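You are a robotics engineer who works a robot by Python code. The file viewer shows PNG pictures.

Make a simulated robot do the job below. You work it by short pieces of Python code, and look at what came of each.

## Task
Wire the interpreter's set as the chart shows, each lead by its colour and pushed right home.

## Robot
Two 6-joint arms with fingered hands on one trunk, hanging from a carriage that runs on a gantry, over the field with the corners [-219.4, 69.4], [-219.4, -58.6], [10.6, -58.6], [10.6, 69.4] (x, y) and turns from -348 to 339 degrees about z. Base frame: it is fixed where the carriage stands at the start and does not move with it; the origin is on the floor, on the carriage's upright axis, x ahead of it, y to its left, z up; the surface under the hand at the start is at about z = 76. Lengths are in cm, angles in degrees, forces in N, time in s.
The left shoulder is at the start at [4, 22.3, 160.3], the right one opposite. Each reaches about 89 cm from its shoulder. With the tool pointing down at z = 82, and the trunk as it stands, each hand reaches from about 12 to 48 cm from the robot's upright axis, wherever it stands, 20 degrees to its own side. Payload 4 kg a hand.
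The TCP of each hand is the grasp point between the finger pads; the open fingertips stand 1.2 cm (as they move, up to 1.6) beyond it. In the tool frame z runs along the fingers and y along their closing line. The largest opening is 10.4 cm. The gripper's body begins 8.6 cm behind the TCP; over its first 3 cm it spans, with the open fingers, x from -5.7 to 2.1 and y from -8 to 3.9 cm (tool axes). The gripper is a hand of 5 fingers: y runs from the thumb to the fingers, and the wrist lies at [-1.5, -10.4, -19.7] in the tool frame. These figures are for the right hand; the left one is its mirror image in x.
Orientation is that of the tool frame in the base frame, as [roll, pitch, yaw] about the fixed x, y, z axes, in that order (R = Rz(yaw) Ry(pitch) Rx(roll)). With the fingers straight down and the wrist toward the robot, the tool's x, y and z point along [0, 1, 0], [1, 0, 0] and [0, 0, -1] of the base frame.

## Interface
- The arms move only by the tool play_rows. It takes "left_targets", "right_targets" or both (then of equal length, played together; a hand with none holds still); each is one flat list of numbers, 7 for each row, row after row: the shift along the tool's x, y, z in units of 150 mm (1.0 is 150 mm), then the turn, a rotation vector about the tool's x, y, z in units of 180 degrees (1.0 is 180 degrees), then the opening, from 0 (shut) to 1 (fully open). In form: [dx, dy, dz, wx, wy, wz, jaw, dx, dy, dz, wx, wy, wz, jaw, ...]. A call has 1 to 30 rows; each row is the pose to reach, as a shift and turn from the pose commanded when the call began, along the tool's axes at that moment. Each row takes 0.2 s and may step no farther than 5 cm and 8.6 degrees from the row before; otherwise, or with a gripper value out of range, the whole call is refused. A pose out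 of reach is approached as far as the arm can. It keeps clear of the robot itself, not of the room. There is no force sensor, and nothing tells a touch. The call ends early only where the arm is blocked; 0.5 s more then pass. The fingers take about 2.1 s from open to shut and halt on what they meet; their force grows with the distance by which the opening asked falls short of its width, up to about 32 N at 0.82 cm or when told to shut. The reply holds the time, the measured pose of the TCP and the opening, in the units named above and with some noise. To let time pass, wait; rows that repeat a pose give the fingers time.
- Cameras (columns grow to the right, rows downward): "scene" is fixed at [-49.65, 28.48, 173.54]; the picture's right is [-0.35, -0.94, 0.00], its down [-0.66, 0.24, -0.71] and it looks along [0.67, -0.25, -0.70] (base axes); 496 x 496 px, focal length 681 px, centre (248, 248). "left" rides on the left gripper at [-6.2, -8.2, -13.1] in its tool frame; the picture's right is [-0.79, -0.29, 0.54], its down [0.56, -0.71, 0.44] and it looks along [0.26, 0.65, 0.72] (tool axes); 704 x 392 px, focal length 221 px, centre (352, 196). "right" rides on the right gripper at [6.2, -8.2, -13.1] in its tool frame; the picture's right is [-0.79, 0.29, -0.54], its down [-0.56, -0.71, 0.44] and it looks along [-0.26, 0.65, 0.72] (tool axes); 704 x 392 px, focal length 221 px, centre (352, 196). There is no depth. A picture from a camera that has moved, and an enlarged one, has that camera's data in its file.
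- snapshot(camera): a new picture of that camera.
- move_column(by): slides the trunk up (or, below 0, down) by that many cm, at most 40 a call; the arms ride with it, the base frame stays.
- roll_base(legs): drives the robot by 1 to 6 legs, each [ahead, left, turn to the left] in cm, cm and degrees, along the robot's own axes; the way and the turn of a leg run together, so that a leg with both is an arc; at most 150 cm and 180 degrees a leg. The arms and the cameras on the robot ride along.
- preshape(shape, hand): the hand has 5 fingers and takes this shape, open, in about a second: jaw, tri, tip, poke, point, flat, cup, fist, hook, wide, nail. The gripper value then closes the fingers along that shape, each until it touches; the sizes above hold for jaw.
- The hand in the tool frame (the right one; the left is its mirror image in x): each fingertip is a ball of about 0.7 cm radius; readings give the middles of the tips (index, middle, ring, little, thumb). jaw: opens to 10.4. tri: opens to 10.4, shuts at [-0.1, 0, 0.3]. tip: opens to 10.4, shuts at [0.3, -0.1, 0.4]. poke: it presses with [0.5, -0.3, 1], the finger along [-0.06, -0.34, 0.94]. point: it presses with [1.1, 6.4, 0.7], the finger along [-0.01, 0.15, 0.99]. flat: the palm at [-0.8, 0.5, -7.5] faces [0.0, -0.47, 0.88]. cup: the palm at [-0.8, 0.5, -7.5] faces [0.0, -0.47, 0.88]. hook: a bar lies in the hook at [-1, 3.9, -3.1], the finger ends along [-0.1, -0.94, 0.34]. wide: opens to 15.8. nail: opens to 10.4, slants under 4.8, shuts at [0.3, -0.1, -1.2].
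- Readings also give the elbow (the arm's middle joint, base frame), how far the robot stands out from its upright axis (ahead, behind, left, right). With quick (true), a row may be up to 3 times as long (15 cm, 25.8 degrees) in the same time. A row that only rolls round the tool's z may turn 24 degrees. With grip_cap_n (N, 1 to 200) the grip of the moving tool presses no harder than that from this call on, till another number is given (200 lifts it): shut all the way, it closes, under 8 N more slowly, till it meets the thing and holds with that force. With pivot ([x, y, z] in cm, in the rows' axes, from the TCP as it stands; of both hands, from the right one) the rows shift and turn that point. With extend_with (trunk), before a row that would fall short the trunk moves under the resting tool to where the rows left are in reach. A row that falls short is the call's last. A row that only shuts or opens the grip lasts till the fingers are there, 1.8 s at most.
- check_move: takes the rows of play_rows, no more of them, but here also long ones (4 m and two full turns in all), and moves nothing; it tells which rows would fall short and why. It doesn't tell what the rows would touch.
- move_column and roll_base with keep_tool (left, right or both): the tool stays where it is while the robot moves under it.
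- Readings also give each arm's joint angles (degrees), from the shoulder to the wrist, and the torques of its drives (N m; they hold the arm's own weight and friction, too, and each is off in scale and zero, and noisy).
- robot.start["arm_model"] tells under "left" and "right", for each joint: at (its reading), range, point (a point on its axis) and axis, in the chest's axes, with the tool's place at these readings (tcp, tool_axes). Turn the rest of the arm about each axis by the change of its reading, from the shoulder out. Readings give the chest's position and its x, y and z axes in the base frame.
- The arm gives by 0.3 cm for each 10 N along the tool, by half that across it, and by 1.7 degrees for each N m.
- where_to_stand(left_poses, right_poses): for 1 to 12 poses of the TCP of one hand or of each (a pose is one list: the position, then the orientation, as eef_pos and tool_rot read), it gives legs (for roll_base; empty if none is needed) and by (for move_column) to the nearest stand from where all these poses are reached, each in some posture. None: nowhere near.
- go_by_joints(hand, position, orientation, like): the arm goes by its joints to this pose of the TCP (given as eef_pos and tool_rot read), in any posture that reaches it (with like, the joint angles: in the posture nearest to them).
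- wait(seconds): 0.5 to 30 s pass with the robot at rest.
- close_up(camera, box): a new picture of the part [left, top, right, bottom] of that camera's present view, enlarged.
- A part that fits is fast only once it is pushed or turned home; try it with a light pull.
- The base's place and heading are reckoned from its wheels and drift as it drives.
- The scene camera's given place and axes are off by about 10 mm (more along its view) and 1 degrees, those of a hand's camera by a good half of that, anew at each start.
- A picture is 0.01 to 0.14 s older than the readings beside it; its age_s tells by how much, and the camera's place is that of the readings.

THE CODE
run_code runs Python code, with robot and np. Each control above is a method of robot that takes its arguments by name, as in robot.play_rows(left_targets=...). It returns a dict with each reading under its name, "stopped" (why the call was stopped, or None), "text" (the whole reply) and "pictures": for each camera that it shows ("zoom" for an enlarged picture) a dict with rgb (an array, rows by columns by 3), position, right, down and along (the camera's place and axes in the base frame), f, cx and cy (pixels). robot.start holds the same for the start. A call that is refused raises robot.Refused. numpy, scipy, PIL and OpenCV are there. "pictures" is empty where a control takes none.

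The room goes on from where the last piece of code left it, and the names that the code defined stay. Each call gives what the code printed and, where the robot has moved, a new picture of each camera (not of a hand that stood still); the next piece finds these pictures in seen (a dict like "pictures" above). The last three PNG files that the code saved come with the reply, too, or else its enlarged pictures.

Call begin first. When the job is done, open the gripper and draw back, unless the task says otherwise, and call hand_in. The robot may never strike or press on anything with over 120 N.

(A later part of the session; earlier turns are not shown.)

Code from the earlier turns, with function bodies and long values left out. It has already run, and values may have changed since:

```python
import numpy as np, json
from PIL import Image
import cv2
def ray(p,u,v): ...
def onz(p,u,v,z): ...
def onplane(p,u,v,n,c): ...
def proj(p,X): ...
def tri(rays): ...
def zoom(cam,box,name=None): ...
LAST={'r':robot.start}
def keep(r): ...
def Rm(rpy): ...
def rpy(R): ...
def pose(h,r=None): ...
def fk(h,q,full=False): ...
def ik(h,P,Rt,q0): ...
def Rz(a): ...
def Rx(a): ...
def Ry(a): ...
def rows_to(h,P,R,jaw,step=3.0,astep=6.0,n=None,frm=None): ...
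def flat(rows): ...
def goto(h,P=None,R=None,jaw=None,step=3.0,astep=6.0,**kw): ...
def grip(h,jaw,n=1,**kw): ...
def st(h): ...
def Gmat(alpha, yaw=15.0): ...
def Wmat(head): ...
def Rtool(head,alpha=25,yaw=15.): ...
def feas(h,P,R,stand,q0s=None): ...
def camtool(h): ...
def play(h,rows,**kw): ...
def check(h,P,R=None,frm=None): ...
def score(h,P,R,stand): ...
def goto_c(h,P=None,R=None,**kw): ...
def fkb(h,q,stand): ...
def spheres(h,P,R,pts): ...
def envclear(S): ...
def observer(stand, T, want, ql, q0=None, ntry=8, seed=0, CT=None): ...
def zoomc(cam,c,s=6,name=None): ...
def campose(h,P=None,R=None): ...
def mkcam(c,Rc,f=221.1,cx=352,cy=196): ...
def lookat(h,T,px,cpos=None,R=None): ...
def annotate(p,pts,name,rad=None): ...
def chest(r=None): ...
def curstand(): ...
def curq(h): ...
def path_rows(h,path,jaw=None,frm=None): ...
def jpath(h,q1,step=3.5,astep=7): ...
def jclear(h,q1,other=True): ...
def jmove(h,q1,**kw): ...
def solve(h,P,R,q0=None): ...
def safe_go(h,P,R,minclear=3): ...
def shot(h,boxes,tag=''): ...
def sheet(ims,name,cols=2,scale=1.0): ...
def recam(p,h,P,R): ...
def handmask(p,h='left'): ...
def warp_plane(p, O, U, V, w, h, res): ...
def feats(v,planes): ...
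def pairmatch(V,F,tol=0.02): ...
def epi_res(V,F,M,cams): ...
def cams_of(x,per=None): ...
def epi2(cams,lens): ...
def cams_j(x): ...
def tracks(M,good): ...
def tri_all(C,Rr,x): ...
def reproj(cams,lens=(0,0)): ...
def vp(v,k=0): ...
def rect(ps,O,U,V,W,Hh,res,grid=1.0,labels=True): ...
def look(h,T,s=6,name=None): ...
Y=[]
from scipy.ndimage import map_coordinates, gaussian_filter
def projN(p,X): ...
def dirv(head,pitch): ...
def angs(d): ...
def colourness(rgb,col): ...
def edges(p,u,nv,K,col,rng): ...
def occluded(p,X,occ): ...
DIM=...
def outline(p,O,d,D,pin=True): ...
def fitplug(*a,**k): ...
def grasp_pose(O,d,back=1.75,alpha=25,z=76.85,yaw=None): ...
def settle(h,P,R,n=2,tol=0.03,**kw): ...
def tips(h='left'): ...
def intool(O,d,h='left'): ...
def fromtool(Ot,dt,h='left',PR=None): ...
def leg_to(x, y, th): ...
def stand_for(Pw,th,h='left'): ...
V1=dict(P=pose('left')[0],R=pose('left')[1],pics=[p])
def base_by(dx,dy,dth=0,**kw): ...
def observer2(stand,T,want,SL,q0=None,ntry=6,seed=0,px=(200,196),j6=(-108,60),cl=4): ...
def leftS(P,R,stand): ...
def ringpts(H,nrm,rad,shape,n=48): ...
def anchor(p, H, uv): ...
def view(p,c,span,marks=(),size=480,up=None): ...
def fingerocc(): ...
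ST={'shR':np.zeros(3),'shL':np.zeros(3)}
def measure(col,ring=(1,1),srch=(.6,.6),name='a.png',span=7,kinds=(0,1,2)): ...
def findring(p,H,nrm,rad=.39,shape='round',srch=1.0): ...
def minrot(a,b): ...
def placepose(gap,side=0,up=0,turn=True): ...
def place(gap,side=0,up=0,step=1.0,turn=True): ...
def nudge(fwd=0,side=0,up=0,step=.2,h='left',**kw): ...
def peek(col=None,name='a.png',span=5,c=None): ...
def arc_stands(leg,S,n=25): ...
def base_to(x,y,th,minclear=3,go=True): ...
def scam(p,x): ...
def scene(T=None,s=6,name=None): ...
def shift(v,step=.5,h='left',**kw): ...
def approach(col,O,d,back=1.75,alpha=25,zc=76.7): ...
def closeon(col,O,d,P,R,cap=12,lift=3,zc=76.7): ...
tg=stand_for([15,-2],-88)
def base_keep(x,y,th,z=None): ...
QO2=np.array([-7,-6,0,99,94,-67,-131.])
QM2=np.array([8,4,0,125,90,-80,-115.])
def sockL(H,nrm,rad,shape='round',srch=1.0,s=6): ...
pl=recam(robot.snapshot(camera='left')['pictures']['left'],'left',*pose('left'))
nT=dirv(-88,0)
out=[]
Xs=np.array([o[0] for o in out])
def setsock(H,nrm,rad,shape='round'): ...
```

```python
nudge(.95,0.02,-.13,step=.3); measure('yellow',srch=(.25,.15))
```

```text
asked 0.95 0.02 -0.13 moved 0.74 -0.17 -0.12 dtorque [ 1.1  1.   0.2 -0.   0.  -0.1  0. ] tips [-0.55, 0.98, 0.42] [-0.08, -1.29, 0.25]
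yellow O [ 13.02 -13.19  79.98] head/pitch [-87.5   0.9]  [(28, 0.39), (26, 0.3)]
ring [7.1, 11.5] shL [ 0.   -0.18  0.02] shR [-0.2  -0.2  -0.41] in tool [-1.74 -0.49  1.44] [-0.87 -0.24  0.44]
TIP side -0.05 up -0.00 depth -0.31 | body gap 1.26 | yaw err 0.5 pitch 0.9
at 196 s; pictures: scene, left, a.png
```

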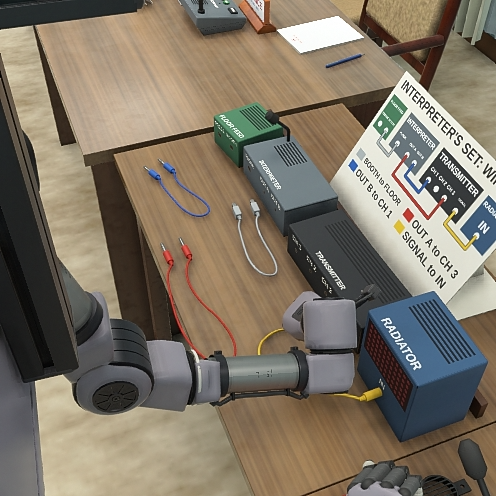

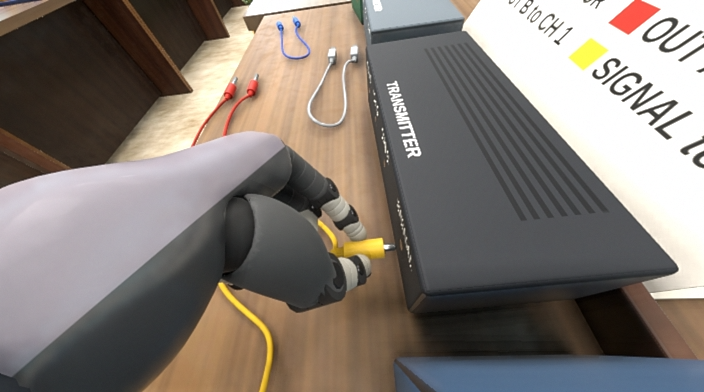

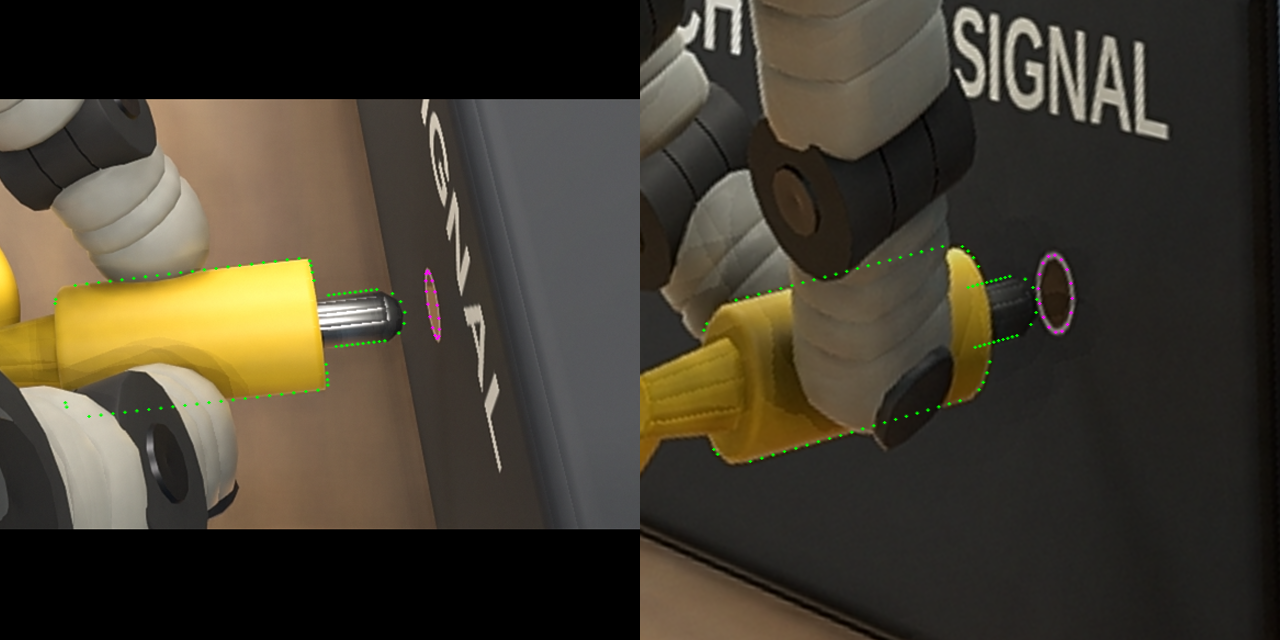

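```python
nudge(.6,0.05,0); a=peek(name=None); nudge(.45,0,.08); measure('yellow',ring=(0,0),name='b.png'); sheet(a,'a.png')
```

```text
asked 0.60 0.05 0.00 moved 0.88 0.16 -0.01 dtorque [ 1.8 -0.   0.2 -0.4  0.   0.4  0.1] tips [-0.55, 0.98, 0.42] [0.06, -1.2, 0.13]
asked 0.45 0.00 0.08 moved 0.14 -0.03 0.26 dtorque [ 1.3 -0.3  0.2  1.5 -0.   0.6 -0.1] tips [-0.55, 0.98, 0.42] [0.17, -1.08, 0.15]
yellow O [ 13.26 -13.99  80.04] head/pitch [-89.5   0.2]  [(28, 0.26), (28, 0.28)]
ring [] shL [ 0.   -0.18  0.02] shR [-0.2  -0.2  -0.41] in tool [-1.49 -0.36  1.53] [-0.85 -0.27  0.45]
TIP side 0.12 up 0.04 depth 0.49 | body gap 0.46 | yaw err -1.5 pitch 0.2
at 199 s; pictures: scene, left, b.png, a.png
```

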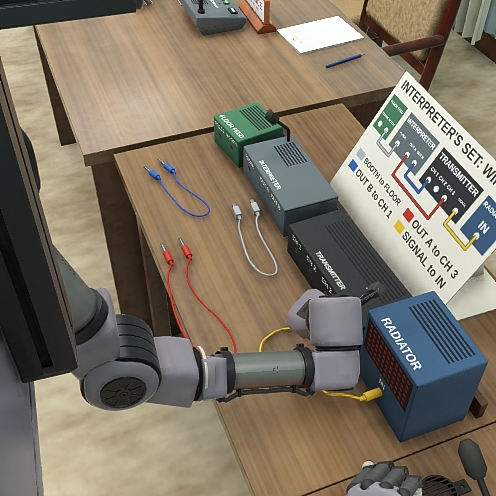

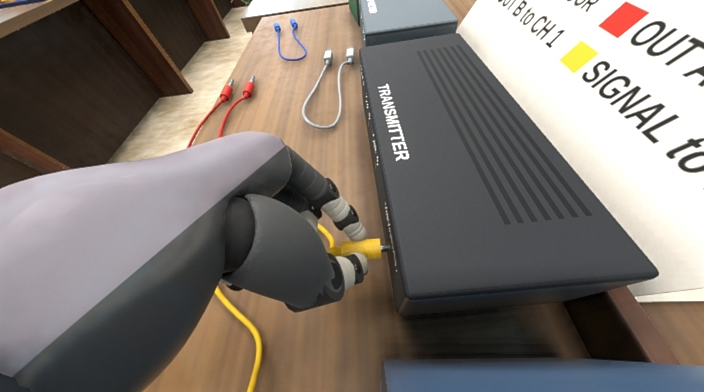

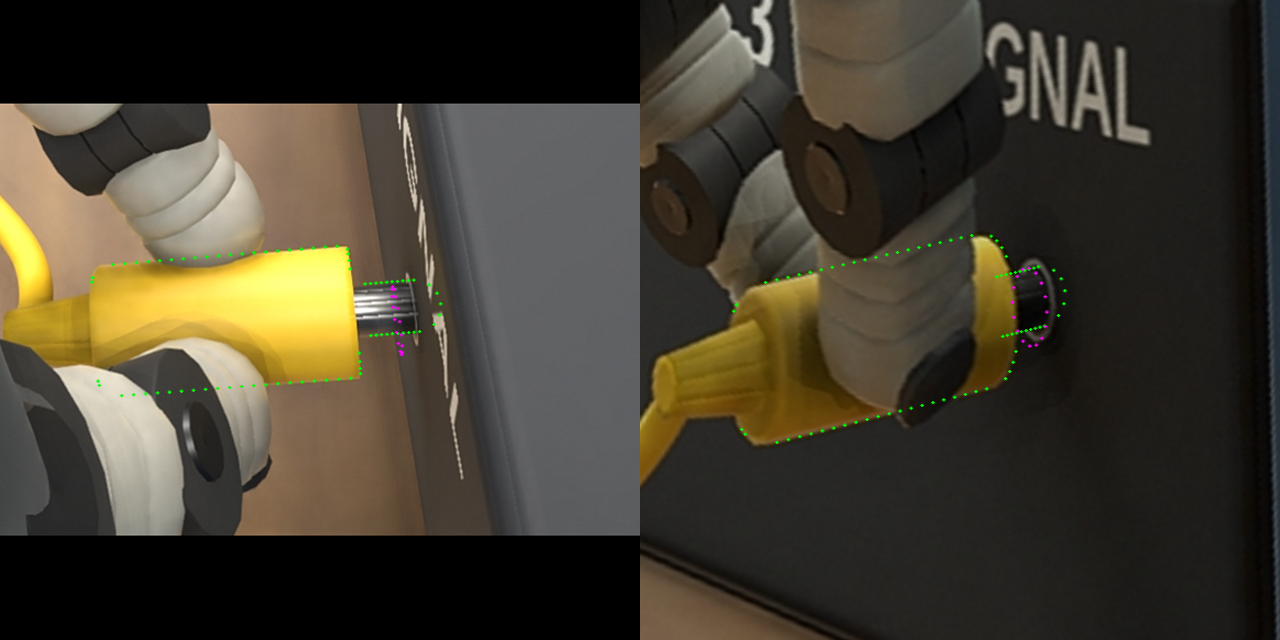

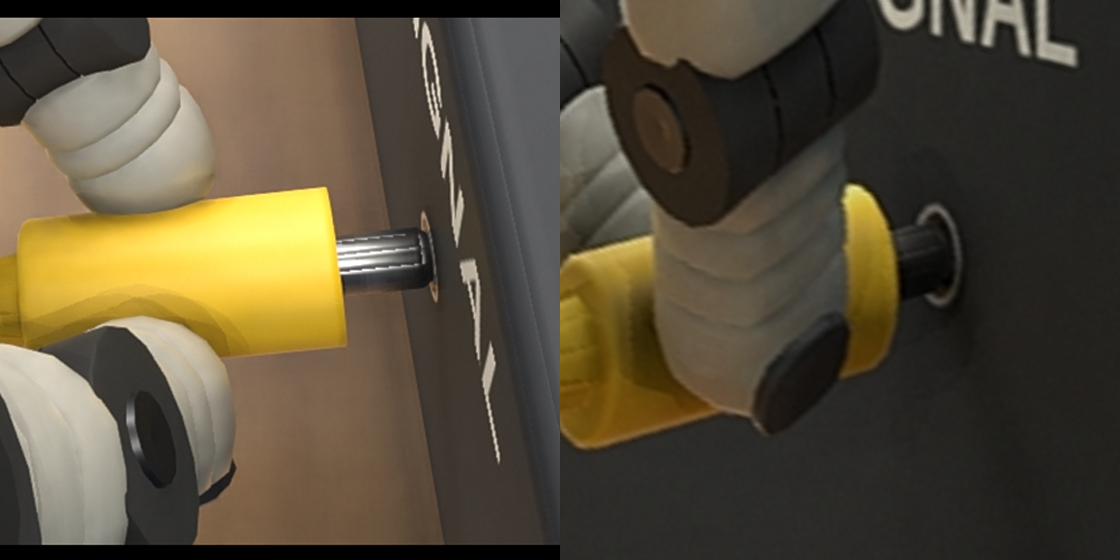

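```python
grip('left',0,1,grip_cap_n=18)
nudge(.45,0,.03); a=peek(name=None); nudge(.45,0,.03); b=peek(name=None); sheet(a+b,'a.png')
```

```text
asked 0.45 0.00 0.03 moved 0.11 0.10 -0.16 dtorque [ 1.9  0.3  0.1  0.2 -0.2  0.9  0.1] tips [-0.57, 0.92, 0.36] [0.21, -0.85, 0.19]
asked 0.45 0.00 0.03 moved 0.13 -0.01 -0.09 dtorque [ 2.5 -0.7  0.1  0.8 -0.   1.   0.1] tips [-0.57, 0.92, 0.36] [0.32, -0.92, 0.21]
at 201 s; pictures: scene, left, a.png
```

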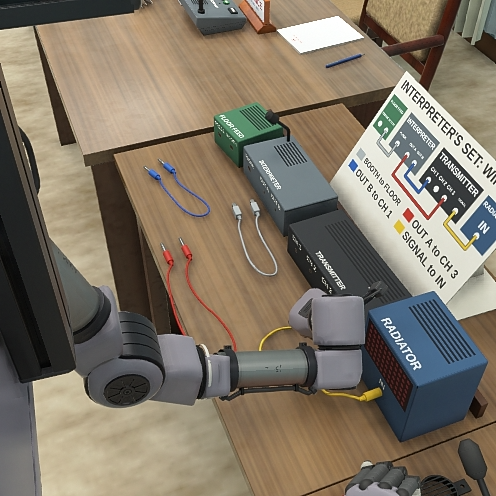

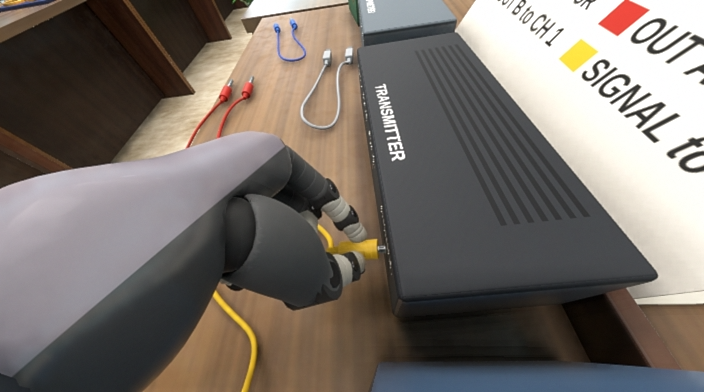

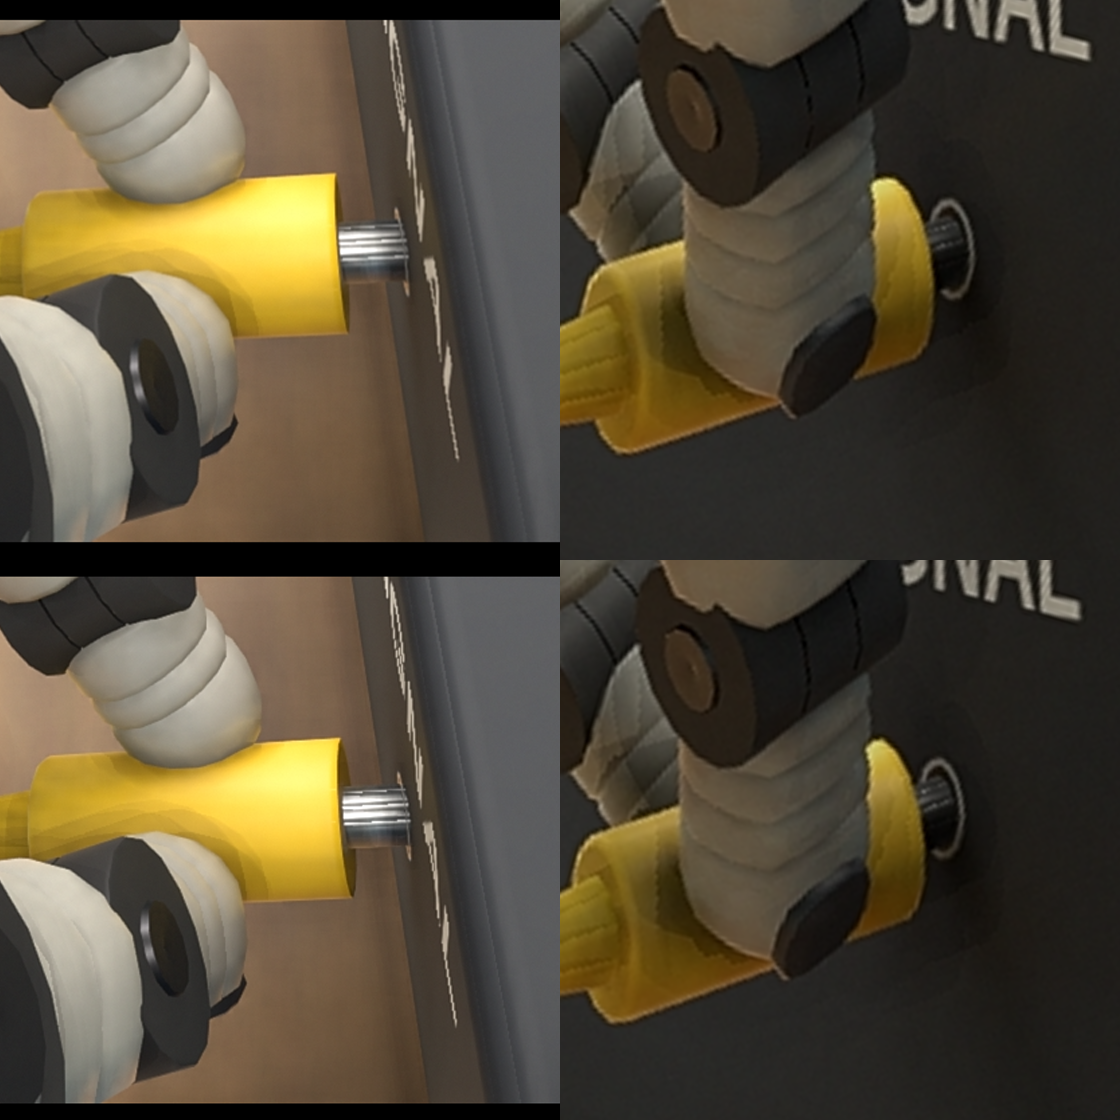

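```python
measure('yellow',ring=(1,1),srch=(.3,.3))
```

```text
yellow O [ 13.   -13.73  79.95] head/pitch [-92.1   5.7]  [(24, 0.62), (20, 0.23)]
ring [2.1, 5.4] shL [-0.24  0.14 -0.09] shR [-0.2  -0.17 -0.47] in tool [-1.39 -0.45  1.2 ] [-0.88 -0.33  0.35]
TIP side -0.17 up 0.04 depth 0.22 | body gap 0.72 | yaw err -4.1 pitch 5.7
at 202 s; pictures: scene, a.png
```

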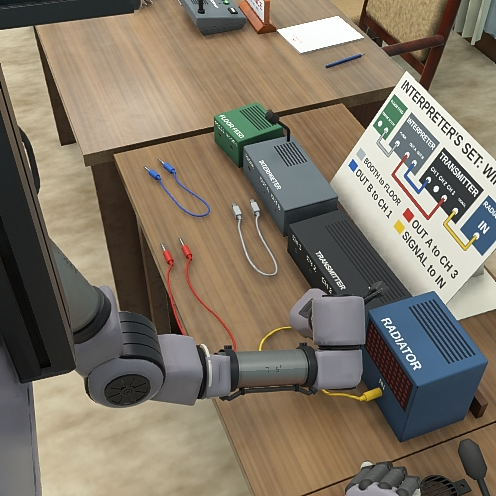

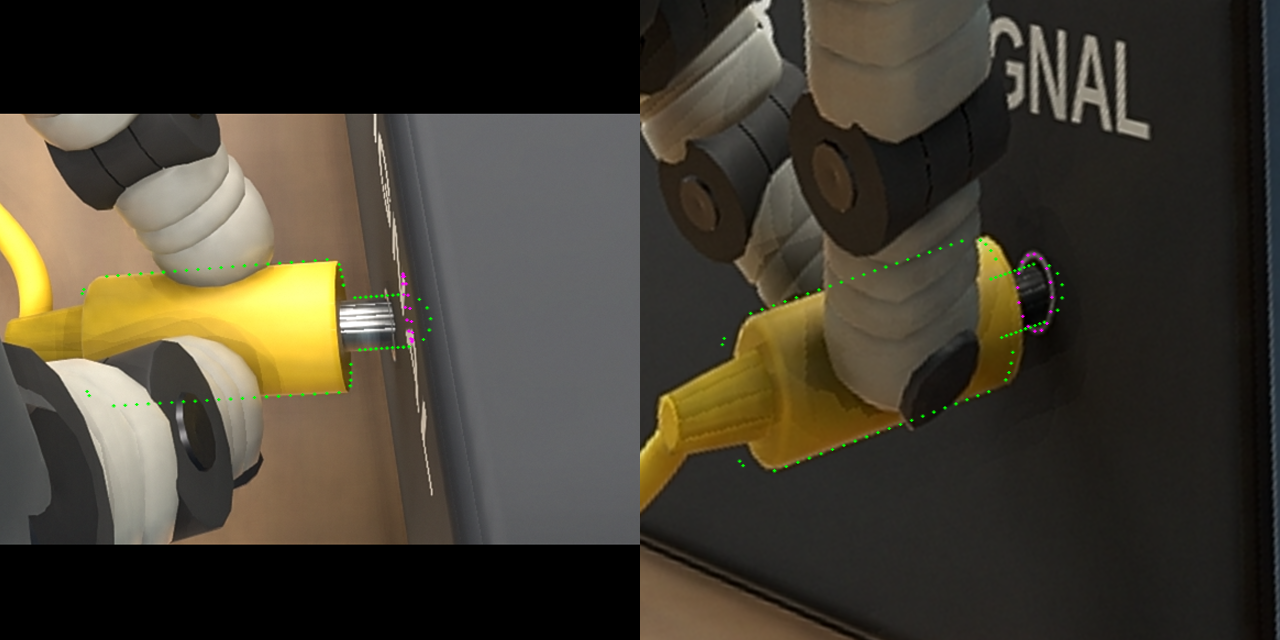

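```python
ST['shL']=np.array([0.,0.05,0.02])
nudge(-.35,-.12,.25,step=.15); measure('yellow',ring=(0,1),srch=(.3,.2))
```

```text
asked -0.35 -0.12 0.25 moved 0.40 -0.22 0.61 dtorque [-6.7 -0.1 -0.1 -3.   0.9 -2.1 -0.2] tips [-0.6, 0.49, 0.17] [-0.35, -0.44, 0.02]
yellow O [ 13.34 -15.45  80.03] head/pitch [-84.5   9. ]  [(5, 0.16), (18, 0.19)]
ring [4.1] shL [0.   0.05 0.02] shR [-0.15 -0.04 -0.56] in tool [-2.02 -0.4   2.24] [-0.93 -0.2   0.31]
TIP side 0.23 up 0.18 depth 1.95 | body gap -1.01 | yaw err 3.5 pitch 9.0
at 204 s; pictures: scene, left, a.png
```

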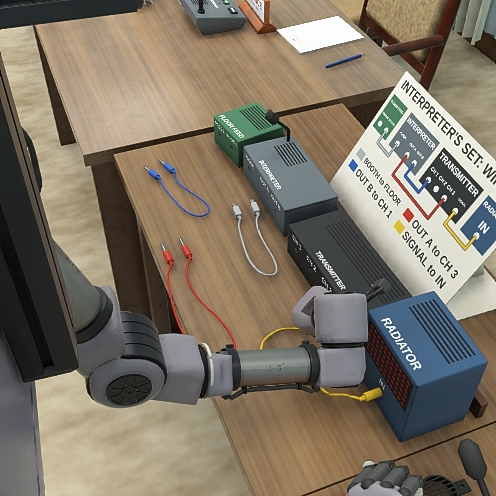

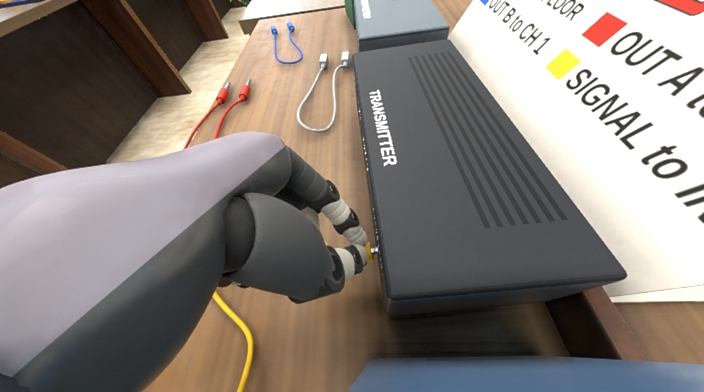

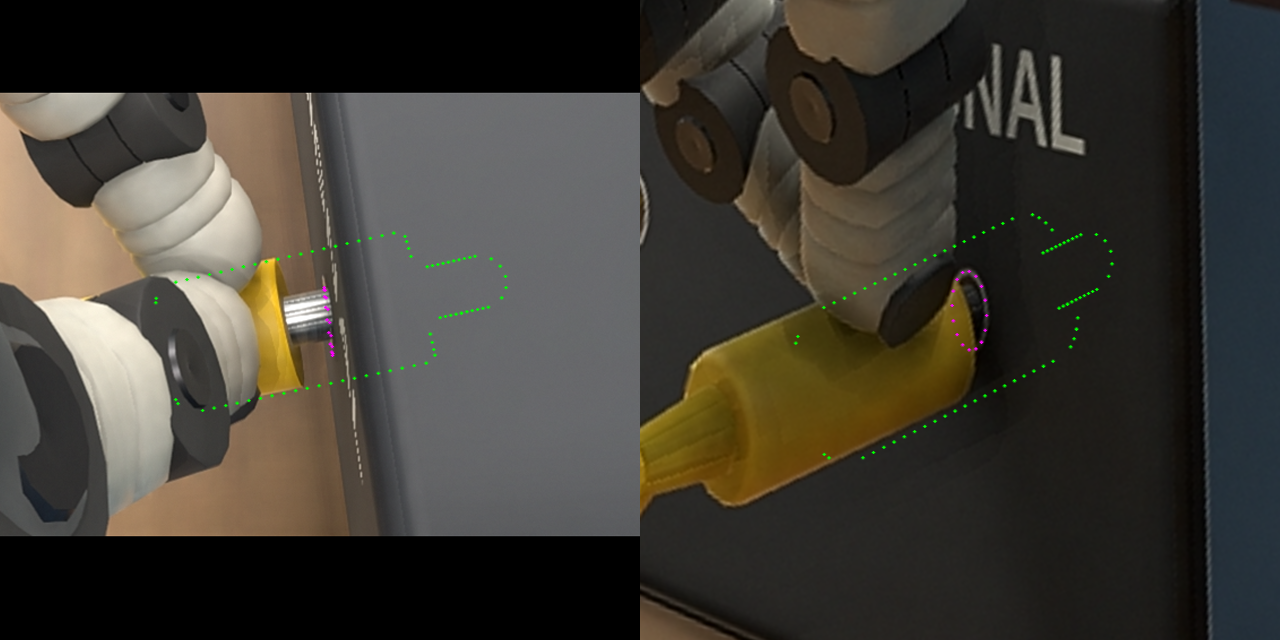

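```python
nudge(-.3,0,.15,step=.15); grip('left',.26,2); nudge(-.7,0,.3,step=.3); keep(robot.wait(seconds=1))
a=peek(name='b.png',span=7,c=ST['H']-1.5*ST['n'])
```

```text
asked -0.30 0.00 0.15 moved -0.23 0.02 0.15 dtorque [-1.8  0.1 -0.2 -0.1 -0.1 -0.4 -0. ] tips [-0.64, 0.43, 0.46] [0.06, -0.39, 0.32]
asked -0.70 0.00 0.30 moved -0.76 0.03 0.20 dtorque [-0.8  0.6  0.   0.5  0.   0.   0. ] tips [-0.71, 2.07, 0.46] [0.03, -2.1, 0.31]
at 208 s; pictures: scene, left, b.png
```

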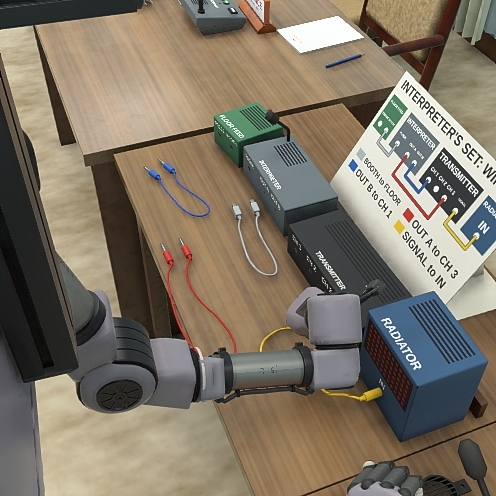

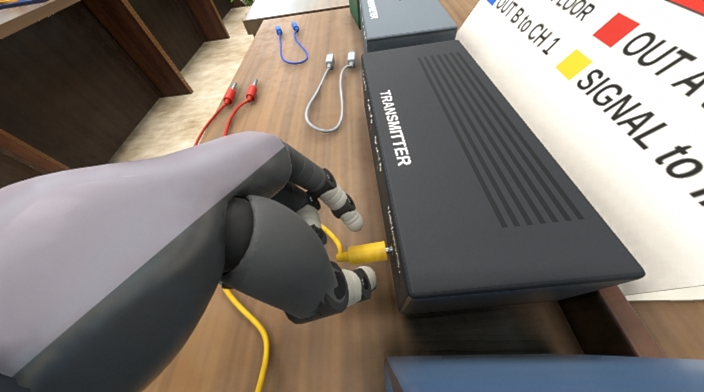

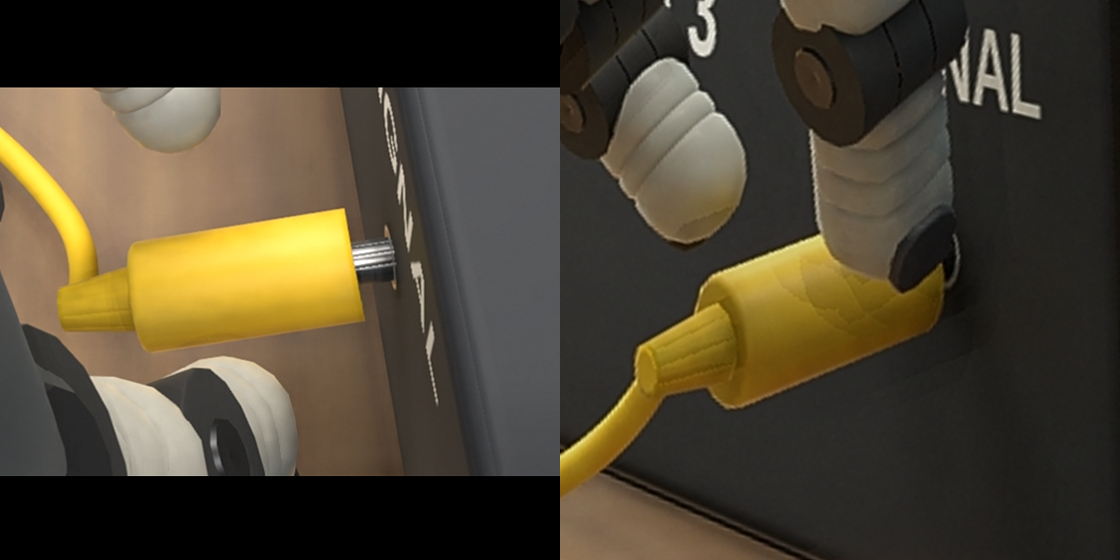

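```python
def freefit(col,O,d,name='a.png'):
    ps=[]
    for h in ('left','right'):
        key='sh'+h[0].upper();p=look(h,O-1.2*d-ST[key],6);p['position']=p['position']+ST[key];ps.append(p)
    occ=[s+np.r_[ST['shL'],0] for s in fingerocc()]
    O,d,_,_=fitplug(ps,col,O,d,occ=occ,name=name); H,nrm=ST['H'],ST['n'];U=np.array([-nrm[1],nrm[0],0])
    t=((H-O)@nrm)/(d@nrm);e=O+t*d-H
    print('at face: side %.2f up %.2f | body gap %.2f | yaw %.1f pitch %.1f'%(e@U,e[2],t,(angs(d)[0]-angs(nrm)[0]+180)%360-180,angs(d)[1])); return O,d,e
ST['shL']=np.array([0.,0.0,0.0]); ST['shR']=np.array([-0.2,-0.2,-0.42])
O,d,e=freefit('yellow',ST['H']-.5*ST['n']-[0,0,.05],dirv(-88,6))
t=tips(); mid=(t[0]+t[1])/2; print('pinch mid',mid,'target',O-1.7*d)
```

```text
yellow O [ 13.21 -13.96  80.02] head/pitch [-86.1   5. ]  [(44, 0.54), (30, 0.29)]
at face: side 0.11 up 0.06 | body gap 0.49 | yaw 1.9 pitch 5.0
pinch mid [ 13.15 -11.95  81.05] target [ 13.09 -12.27  79.87]
at 208 s; pictures: a.png
```

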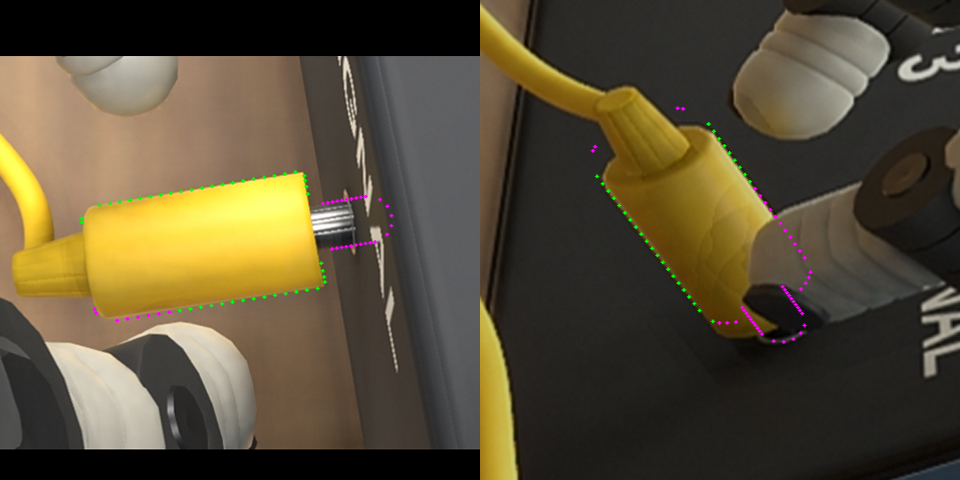

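```python
shift(O-1.75*d-[0,0,.15]-mid,.3); grip('left',.21,1); a=peek(name=None,span=7,c=ST['H']-1.5*ST['n']); print(tips())
grip('left',0,2,grip_cap_n=12); st('left'); b=peek(name=None,span=7,c=ST['H']-1.5*ST['n']); sheet(a+b,'b.png')
O,d,e=freefit('yellow',O,d); print(tips()); ST['Ot'],ST['dt']=intool(O,d); print(ST['Ot'],ST['dt'])
```

```text
shift asked [-0.06 -0.27 -1.33] moved [-0.17 -0.38 -1.18]
(array([ 14.69, -12.13,  79.84]), array([ 10.99, -12.48,  80.04]))
left [12.9, -11.8, 79.99] [-173.4, 26.2, 109.1] gap 1.01 q [12.7, -3.6, 0.0, 61.3, -44.8, -70.8, 136.0] tips [-0.51, 1.17, 0.43] [0.12, -1.08, 0.2]
yellow O [ 13.24 -13.89  79.78] head/pitch [-82.9  -5.5]  [(39, 0.39), (3, 0.5)]
at face: side 0.19 up -0.28 | body gap 0.55 | yaw 5.1 pitch -5.5
(array([ 14.18, -12.1 ,  79.71]), array([ 11.84, -12.09,  79.87]))
[-1.78 -0.23  1.15] [-0.83 -0.15  0.54]
at 213 s; pictures: scene, left, b.png, a.png
```

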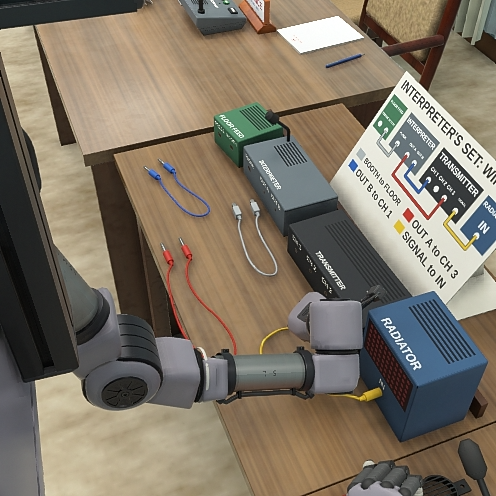

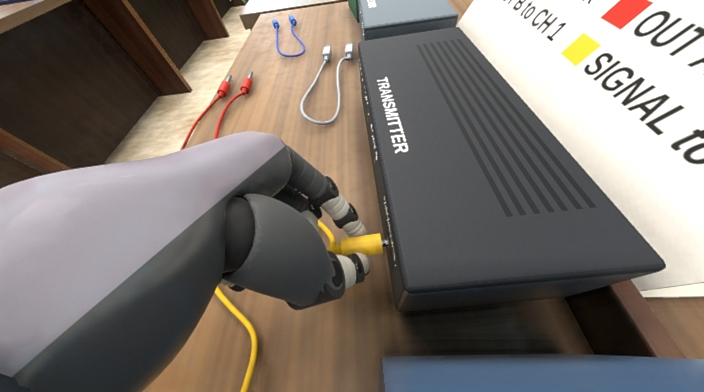

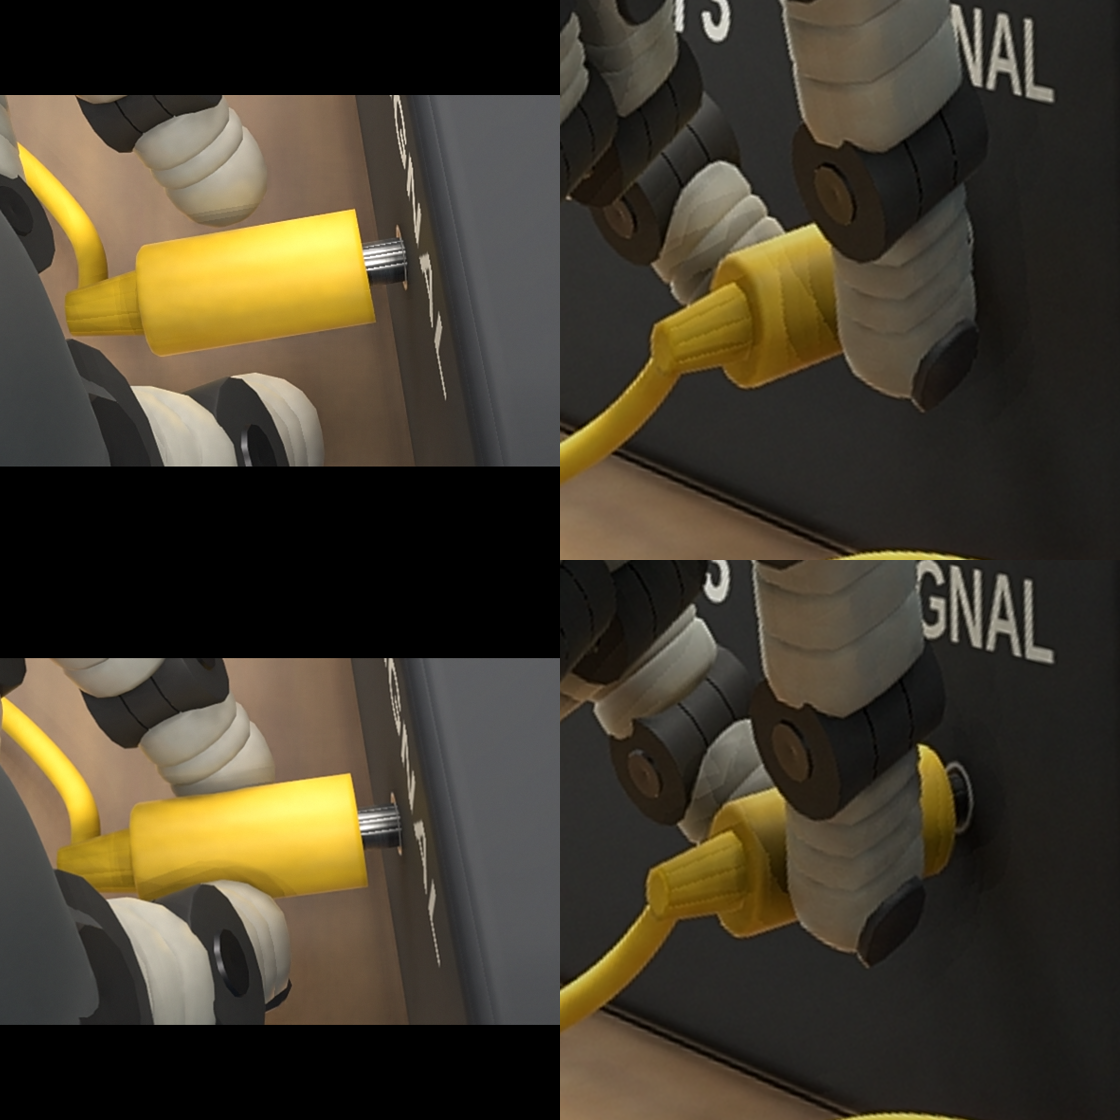

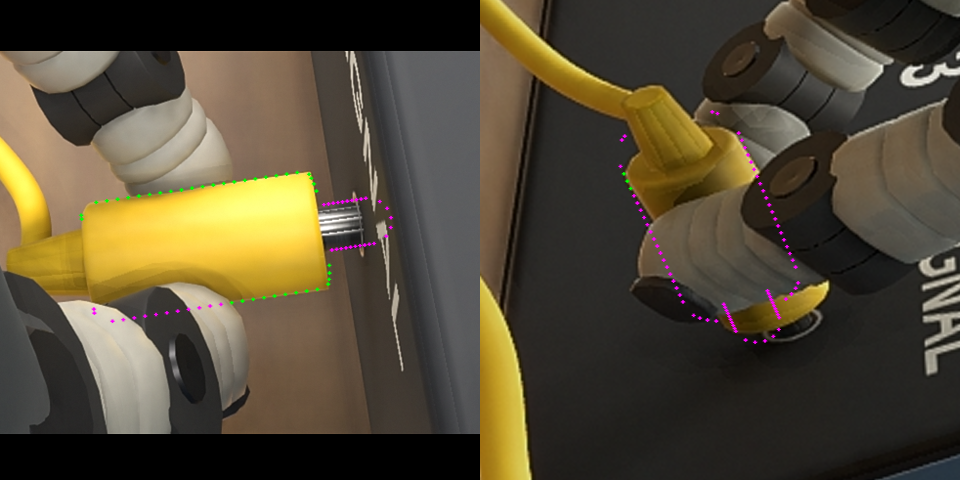

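```python
_outline=outline
def outline(p,O,d,D,pin=True):
    u,nv,K,X=_outline(p,O,d,D)
    c=p['position'];w=c-O;w=w-(w@d)*d;Dd=np.linalg.norm(w);e1=w/Dd;e2=np.cross(d,e1);Xs=[];Ns=[]
    for sg in (1,-1):
        for t in np.linspace(.3,.88,6):
            Xs.append(O-(D['L']+.97*t)*d+sg*e2*(.42-.14*t));Ns.append(sg*e2)
    Xs=np.array(Xs);Ns=np.array(Ns);u2=projN(p,Xs)
    return np.r_[u,u2],np.r_[nv,projN(p,Xs+.02*Ns)-u2],np.r_[K,np.zeros(len(Xs),int)],np.r_[X,Xs]
def fingerocc():
    P,R=pose('left');t=np.array(LAST['r']['left_fingertips']);out=[]
    for k in np.linspace(0,1,10):
        out.append(np.r_[P+R@(t[4]+[0,-.1,0]+k*np.array([0,-.7,-5])),.82+.2*k]);out.append(np.r_[P+R@(t[0]+k*np.array([-.2,2.6,-3.5])),.68+.2*k])
    return out
o=fitplug([Y[2]],'yellow',[43.65,-2.3,76.7],dirv(-10,0),z=76.7,pitch=0,name='b.png')
pR=look('right',ST['H']-ST['shR'],6); pR['position']=pR['position']+ST['shR']; uv,s=findring(pR,ST['H'],ST['n'],.36,srch=.15); pR,sh=anchor(pR,ST['H'],uv); print(s,sh); ST['shR']=ST['shR']+sh
O,d,e=freefit('yellow',ST['H']-.5*ST['n'],dirv(-87,0))
```

```text
yellow O [43.66 -2.33 76.7 ] head/pitch [-10.6   0. ]  [(63, 0.37)]
-0.3343289 [-0.06 -0.06 -0.11]
yellow O [ 13.18 -13.95  79.92] head/pitch [-86.6   2.6]  [(41, 0.49), (11, 0.69)]
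at face: side 0.09 up -0.06 | body gap 0.50 | yaw 1.4 pitch 2.6
at 213 s; pictures: b.png, a.png
```

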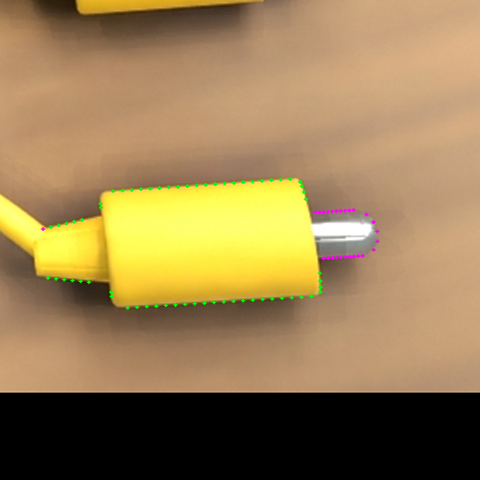

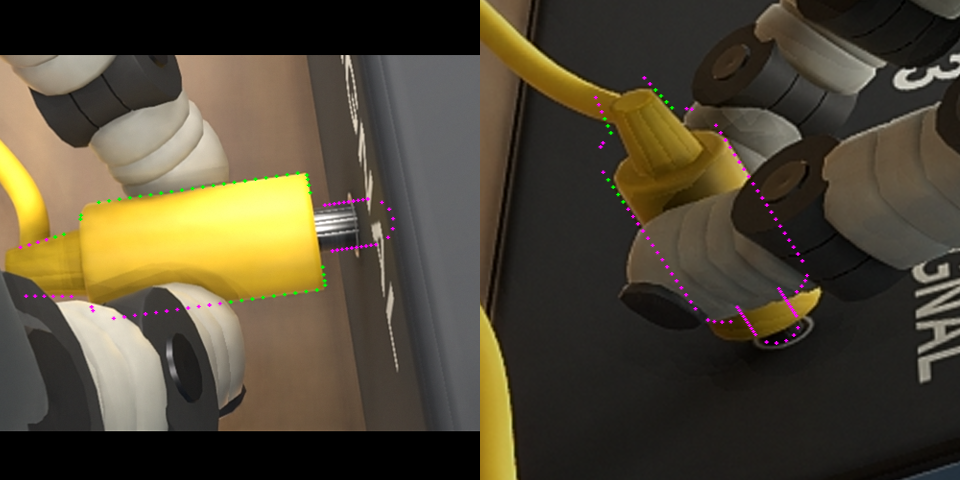

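```python
def make_label(p,H,nrm):
    U=np.array([-nrm[1],nrm[0],0]);res=.03
    im,_=warp_plane(p,H-2.9*U+[0,0,3.0],U,[0,0,-1],int(5.8/res),int(1.9/res),res)
    g=gaussian_filter(im.min(-1).astype(np.float32),.7);lo,hi=np.percentile(g,30),np.percentile(g,97);m=(g>(lo+hi)/2).astype(np.uint8)
    fg=cv2.erode(m,np.ones((2,2),np.uint8))>0;bg=(cv2.dilate(m,np.ones((9,9),np.uint8))>0)&~(cv2.dilate(m,np.ones((4,4),np.uint8))>0)
    fg=(m>0)&(g>lo+.7*(hi-lo));bg=(cv2.dilate(m,np.ones((9,9),np.uint8))>0)&~(cv2.dilate(m,np.ones((3,3),np.uint8))>0)
    rng=np.random.default_rng(0)
    def pts(mk):
        j,i=np.nonzero(mk);k=rng.permutation(len(i))[:700];return np.c_[i[k]*res-2.9,3.0-j[k]*res]
    return pts(fg),pts(bg),im
def findlabel(p,H,nrm,lab,srch=.4):
    U=np.array([-nrm[1],nrm[0],0]);g=gaussian_filter(p['rgb'].astype(np.float32).min(-1),.6);sc=p['f']/np.linalg.norm(H-p['position'])
    g=g-gaussian_filter(g,sc*.15)
    uf,ub=[projN(p,H+q[:,:1]*U+q[:,1:]*np.array([0,0,1.]))-.5 for q in lab[:2]]
    def scr(o):
        s=[map_coordinates(g,[(u[None,:,1]+o[:,1:2]),(u[None,:,0]+o[:,:1])],order=1,mode='constant') for u in (uf,ub)]
        return s[0].mean(1)-s[1].mean(1)
    m=int(srch*sc)+1;o=np.stack(np.meshgrid(np.arange(-m,m+1.),np.arange(-m,m+1.)),-1).reshape(-1,2);b=o[np.argmax(scr(o))]
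    o=b+np.stack(np.meshgrid(np.arange(-1,1.01,.2),np.arange(-1,1.01,.2)),-1).reshape(-1,2);s=scr(o);b=o[np.argmax(s)]
    return proj(p,H)+b,s.max()
p=V1['pics'][0]; H1=onz(p,364,226,80); uv,s=findring(p,H1,nT,.36,srch=.3); H1=onz(p,*uv,80); print(H1,s)
ST['lab']=make_label(p,H1,nT)
def measure(col,mode=('ring','ring'),srch=(.6,.6),name='a.png',span=7,free=None):
    keep(robot.wait(seconds=.5));H,nrm=ST['H'],ST['n'];O,d=free or fromtool(ST['Ot'],ST['dt']);O=O+(ST['shL'] if free is None else 0);ps=[];sc=[]
    for i,h in enumerate(('left','right')):
        key='sh'+h[0].upper();T=(O-2.6*d+H)/2
        p=look(h,T-ST[key],6 if np.linalg.norm(O-H)<1.7 or h=='right' else (4.5 if np.linalg.norm(O-H)<5 else 3));p['position']=p['position']+ST[key]
        if mode[i]:
            uv,s=findring(p,H,nrm,ST['rad'],ST['shape'],srch[i]) if mode[i]=='ring' else findlabel(p,H,nrm,ST['lab'],srch[i])
            sc.append(round(float(s),1))
            if s>(3.5 if mode[i]=='ring' else 12): p,sh=anchor(p,H,uv);ST[key]=ST[key]+sh
        ps.append(p)
    if free is None: O,d=fromtool(ST['Ot'],ST['dt']);O=O+ST['shL']
    occ=[s+np.r_[ST['shL'],0] for s in fingerocc()]
    O,d,_,_=fitplug(ps,col,O,d,occ=occ,prior=[1,1,1,20,20,1,1,1,1])
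    ST['Ot'],ST['dt']=intool(O-ST['shL'],d);ST['O'],ST['d'],ST['ps']=O,d,ps
    tip=O+d*DIM[col]['Lp'];U=np.array([-nrm[1],nrm[0],0]);e=tip-H;t=tips();mid=(t[0]+t[1])/2+ST['shL'];w=mid-O
    print('anchor',sc,'shL',ST['shL'],'shR',ST['shR'],'| pinch back %.2f above axis %.2f'%(-w@d,(w-(w@d)*d)[2]))
    print('TIP side %.2f up %.2f depth %.2f | body gap %.2f | yaw err %.1f pitch %.1f'%(e@U,e[2],e@nrm,(H-O)@nrm,(angs(d)[0]-angs(nrm)[0]+180)%360-180,angs(d)[1]))
    ST['e']=np.array([e@nrm,e@U,e[2]]);ims=[]
    for i,p in enumerate(ps):
        c=(O-2.6*d+H)/2;sp=max(span,np.linalg.norm(O-3.8*d-H)+1.5)
        ims.append(view(p,c,sp,[(outline(p,O,d,DIM[col])[0],(0,255,0)),(projN(p,ringpts(H,nrm,ST['rad'] if ST['shape']=='round' else 0,ST['shape'],16)),(255,0,255))],size=640,up=[0,0,1] if i else None))
    sheet(ims,name)
ST['shR']=np.array([-0.2,-0.2,-0.42])
measure('yellow',('label','label'),(.3,.5),free=(ST['H']-.5*ST['n'],dirv(-87,0)))
```

```text
[ 13.25 -14.4   80.  ] 16.426655
yellow O [ 13.08 -13.96  80.07] head/pitch [-86.5   2.6]  [(41, 0.89), (29, 0.36)]
anchor [61.1, 50.6] shL [-0.03 -0.02 -0.01] shR [-0.12 -0.02 -0.5 ] | pinch back 1.87 above axis -0.21
TIP side -0.00 up 0.11 depth 0.46 | body gap 0.49 | yaw err 1.5 pitch 2.6
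at 213 s; pictures: scene, a.png
```

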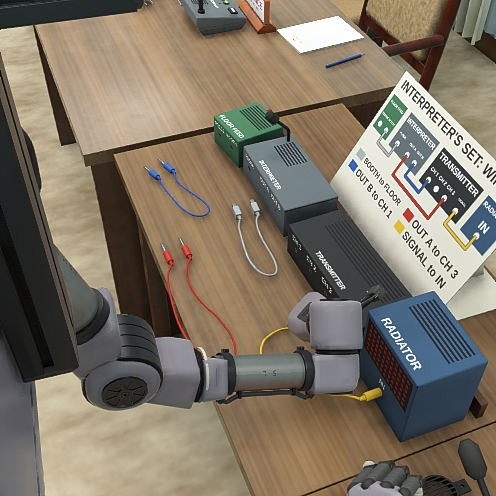

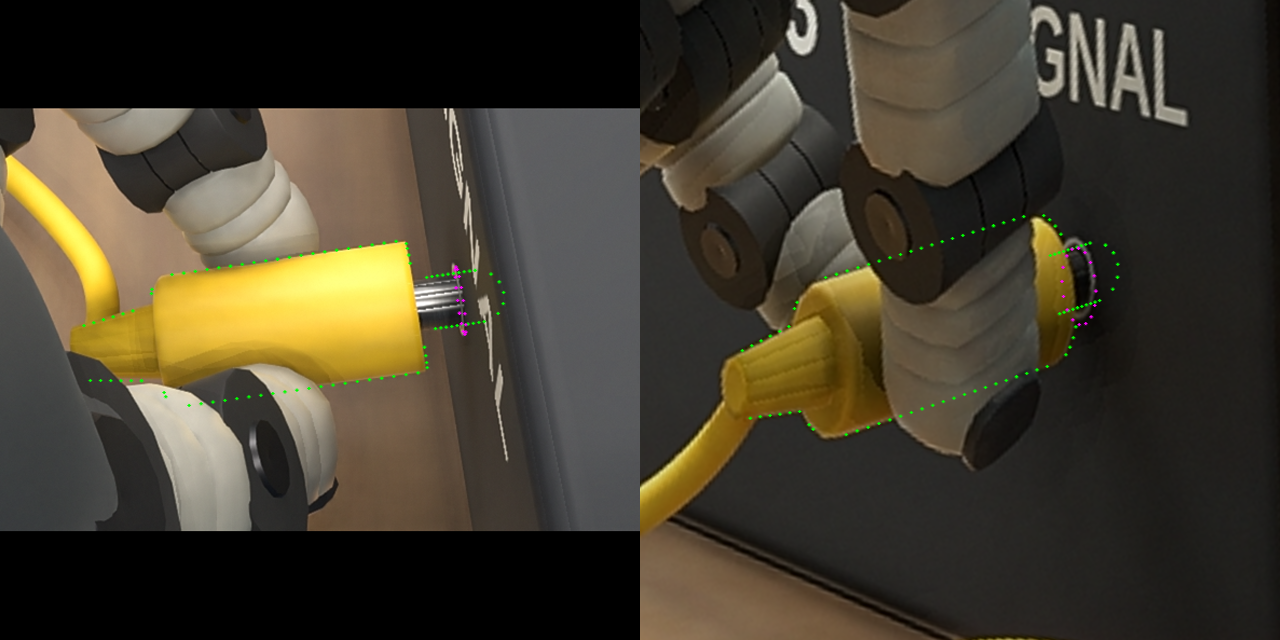

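```python
nudge(.4,.03,.22); measure('yellow',('label','label'),(.3,.3),name='b.png')
if ST['e'][0]<0.9 and abs(angs(ST['d'])[1])<4:
    nudge(.3,0,.09+np.clip(np.radians(angs(ST['d'])[1])*2,-.1,.1)); measure('yellow',('label','label'),(.3,.3))
```

```text
asked 0.40 0.03 0.22 moved 0.16 0.15 0.17 dtorque [ 2.4 -0.2  0.1  1.7 -0.2  0.7  0. ] tips [-0.58, 1.22, 0.46] [0.12, -1.08, 0.2]
yellow O [ 13.09 -13.95  80.11] head/pitch [-87.2   0.1]  [(40, 0.73), (30, 0.3)]
anchor [51.7, 47.1] shL [-0.16  0.09 -0.07] shR [-0.21 -0.16 -0.57] | pinch back 1.77 above axis -0.21
TIP side -0.01 up 0.11 depth 0.44 | body gap 0.51 | yaw err 0.8 pitch 0.1
asked 0.30 0.00 0.09 moved -0.05 -0.11 0.02 dtorque [ 3.  -0.2 -0.3  1.  -0.2  0.8  0. ] tips [-0.58, 1.22, 0.46] [0.16, -1.04, 0.09]
yellow O [ 13.13 -13.98  80.09] head/pitch [-88.2   0.7]  [(40, 0.66), (30, 0.32)]
anchor [46.9, 40.1] shL [-0.05 -0.05 -0.02] shR [-0.21 -0.17 -0.52] | pinch back 1.76 above axis -0.05
TIP side 0.02 up 0.10 depth 0.48 | body gap 0.47 | yaw err -0.2 pitch 0.7
at 216 s; pictures: scene, b.png, a.png
```

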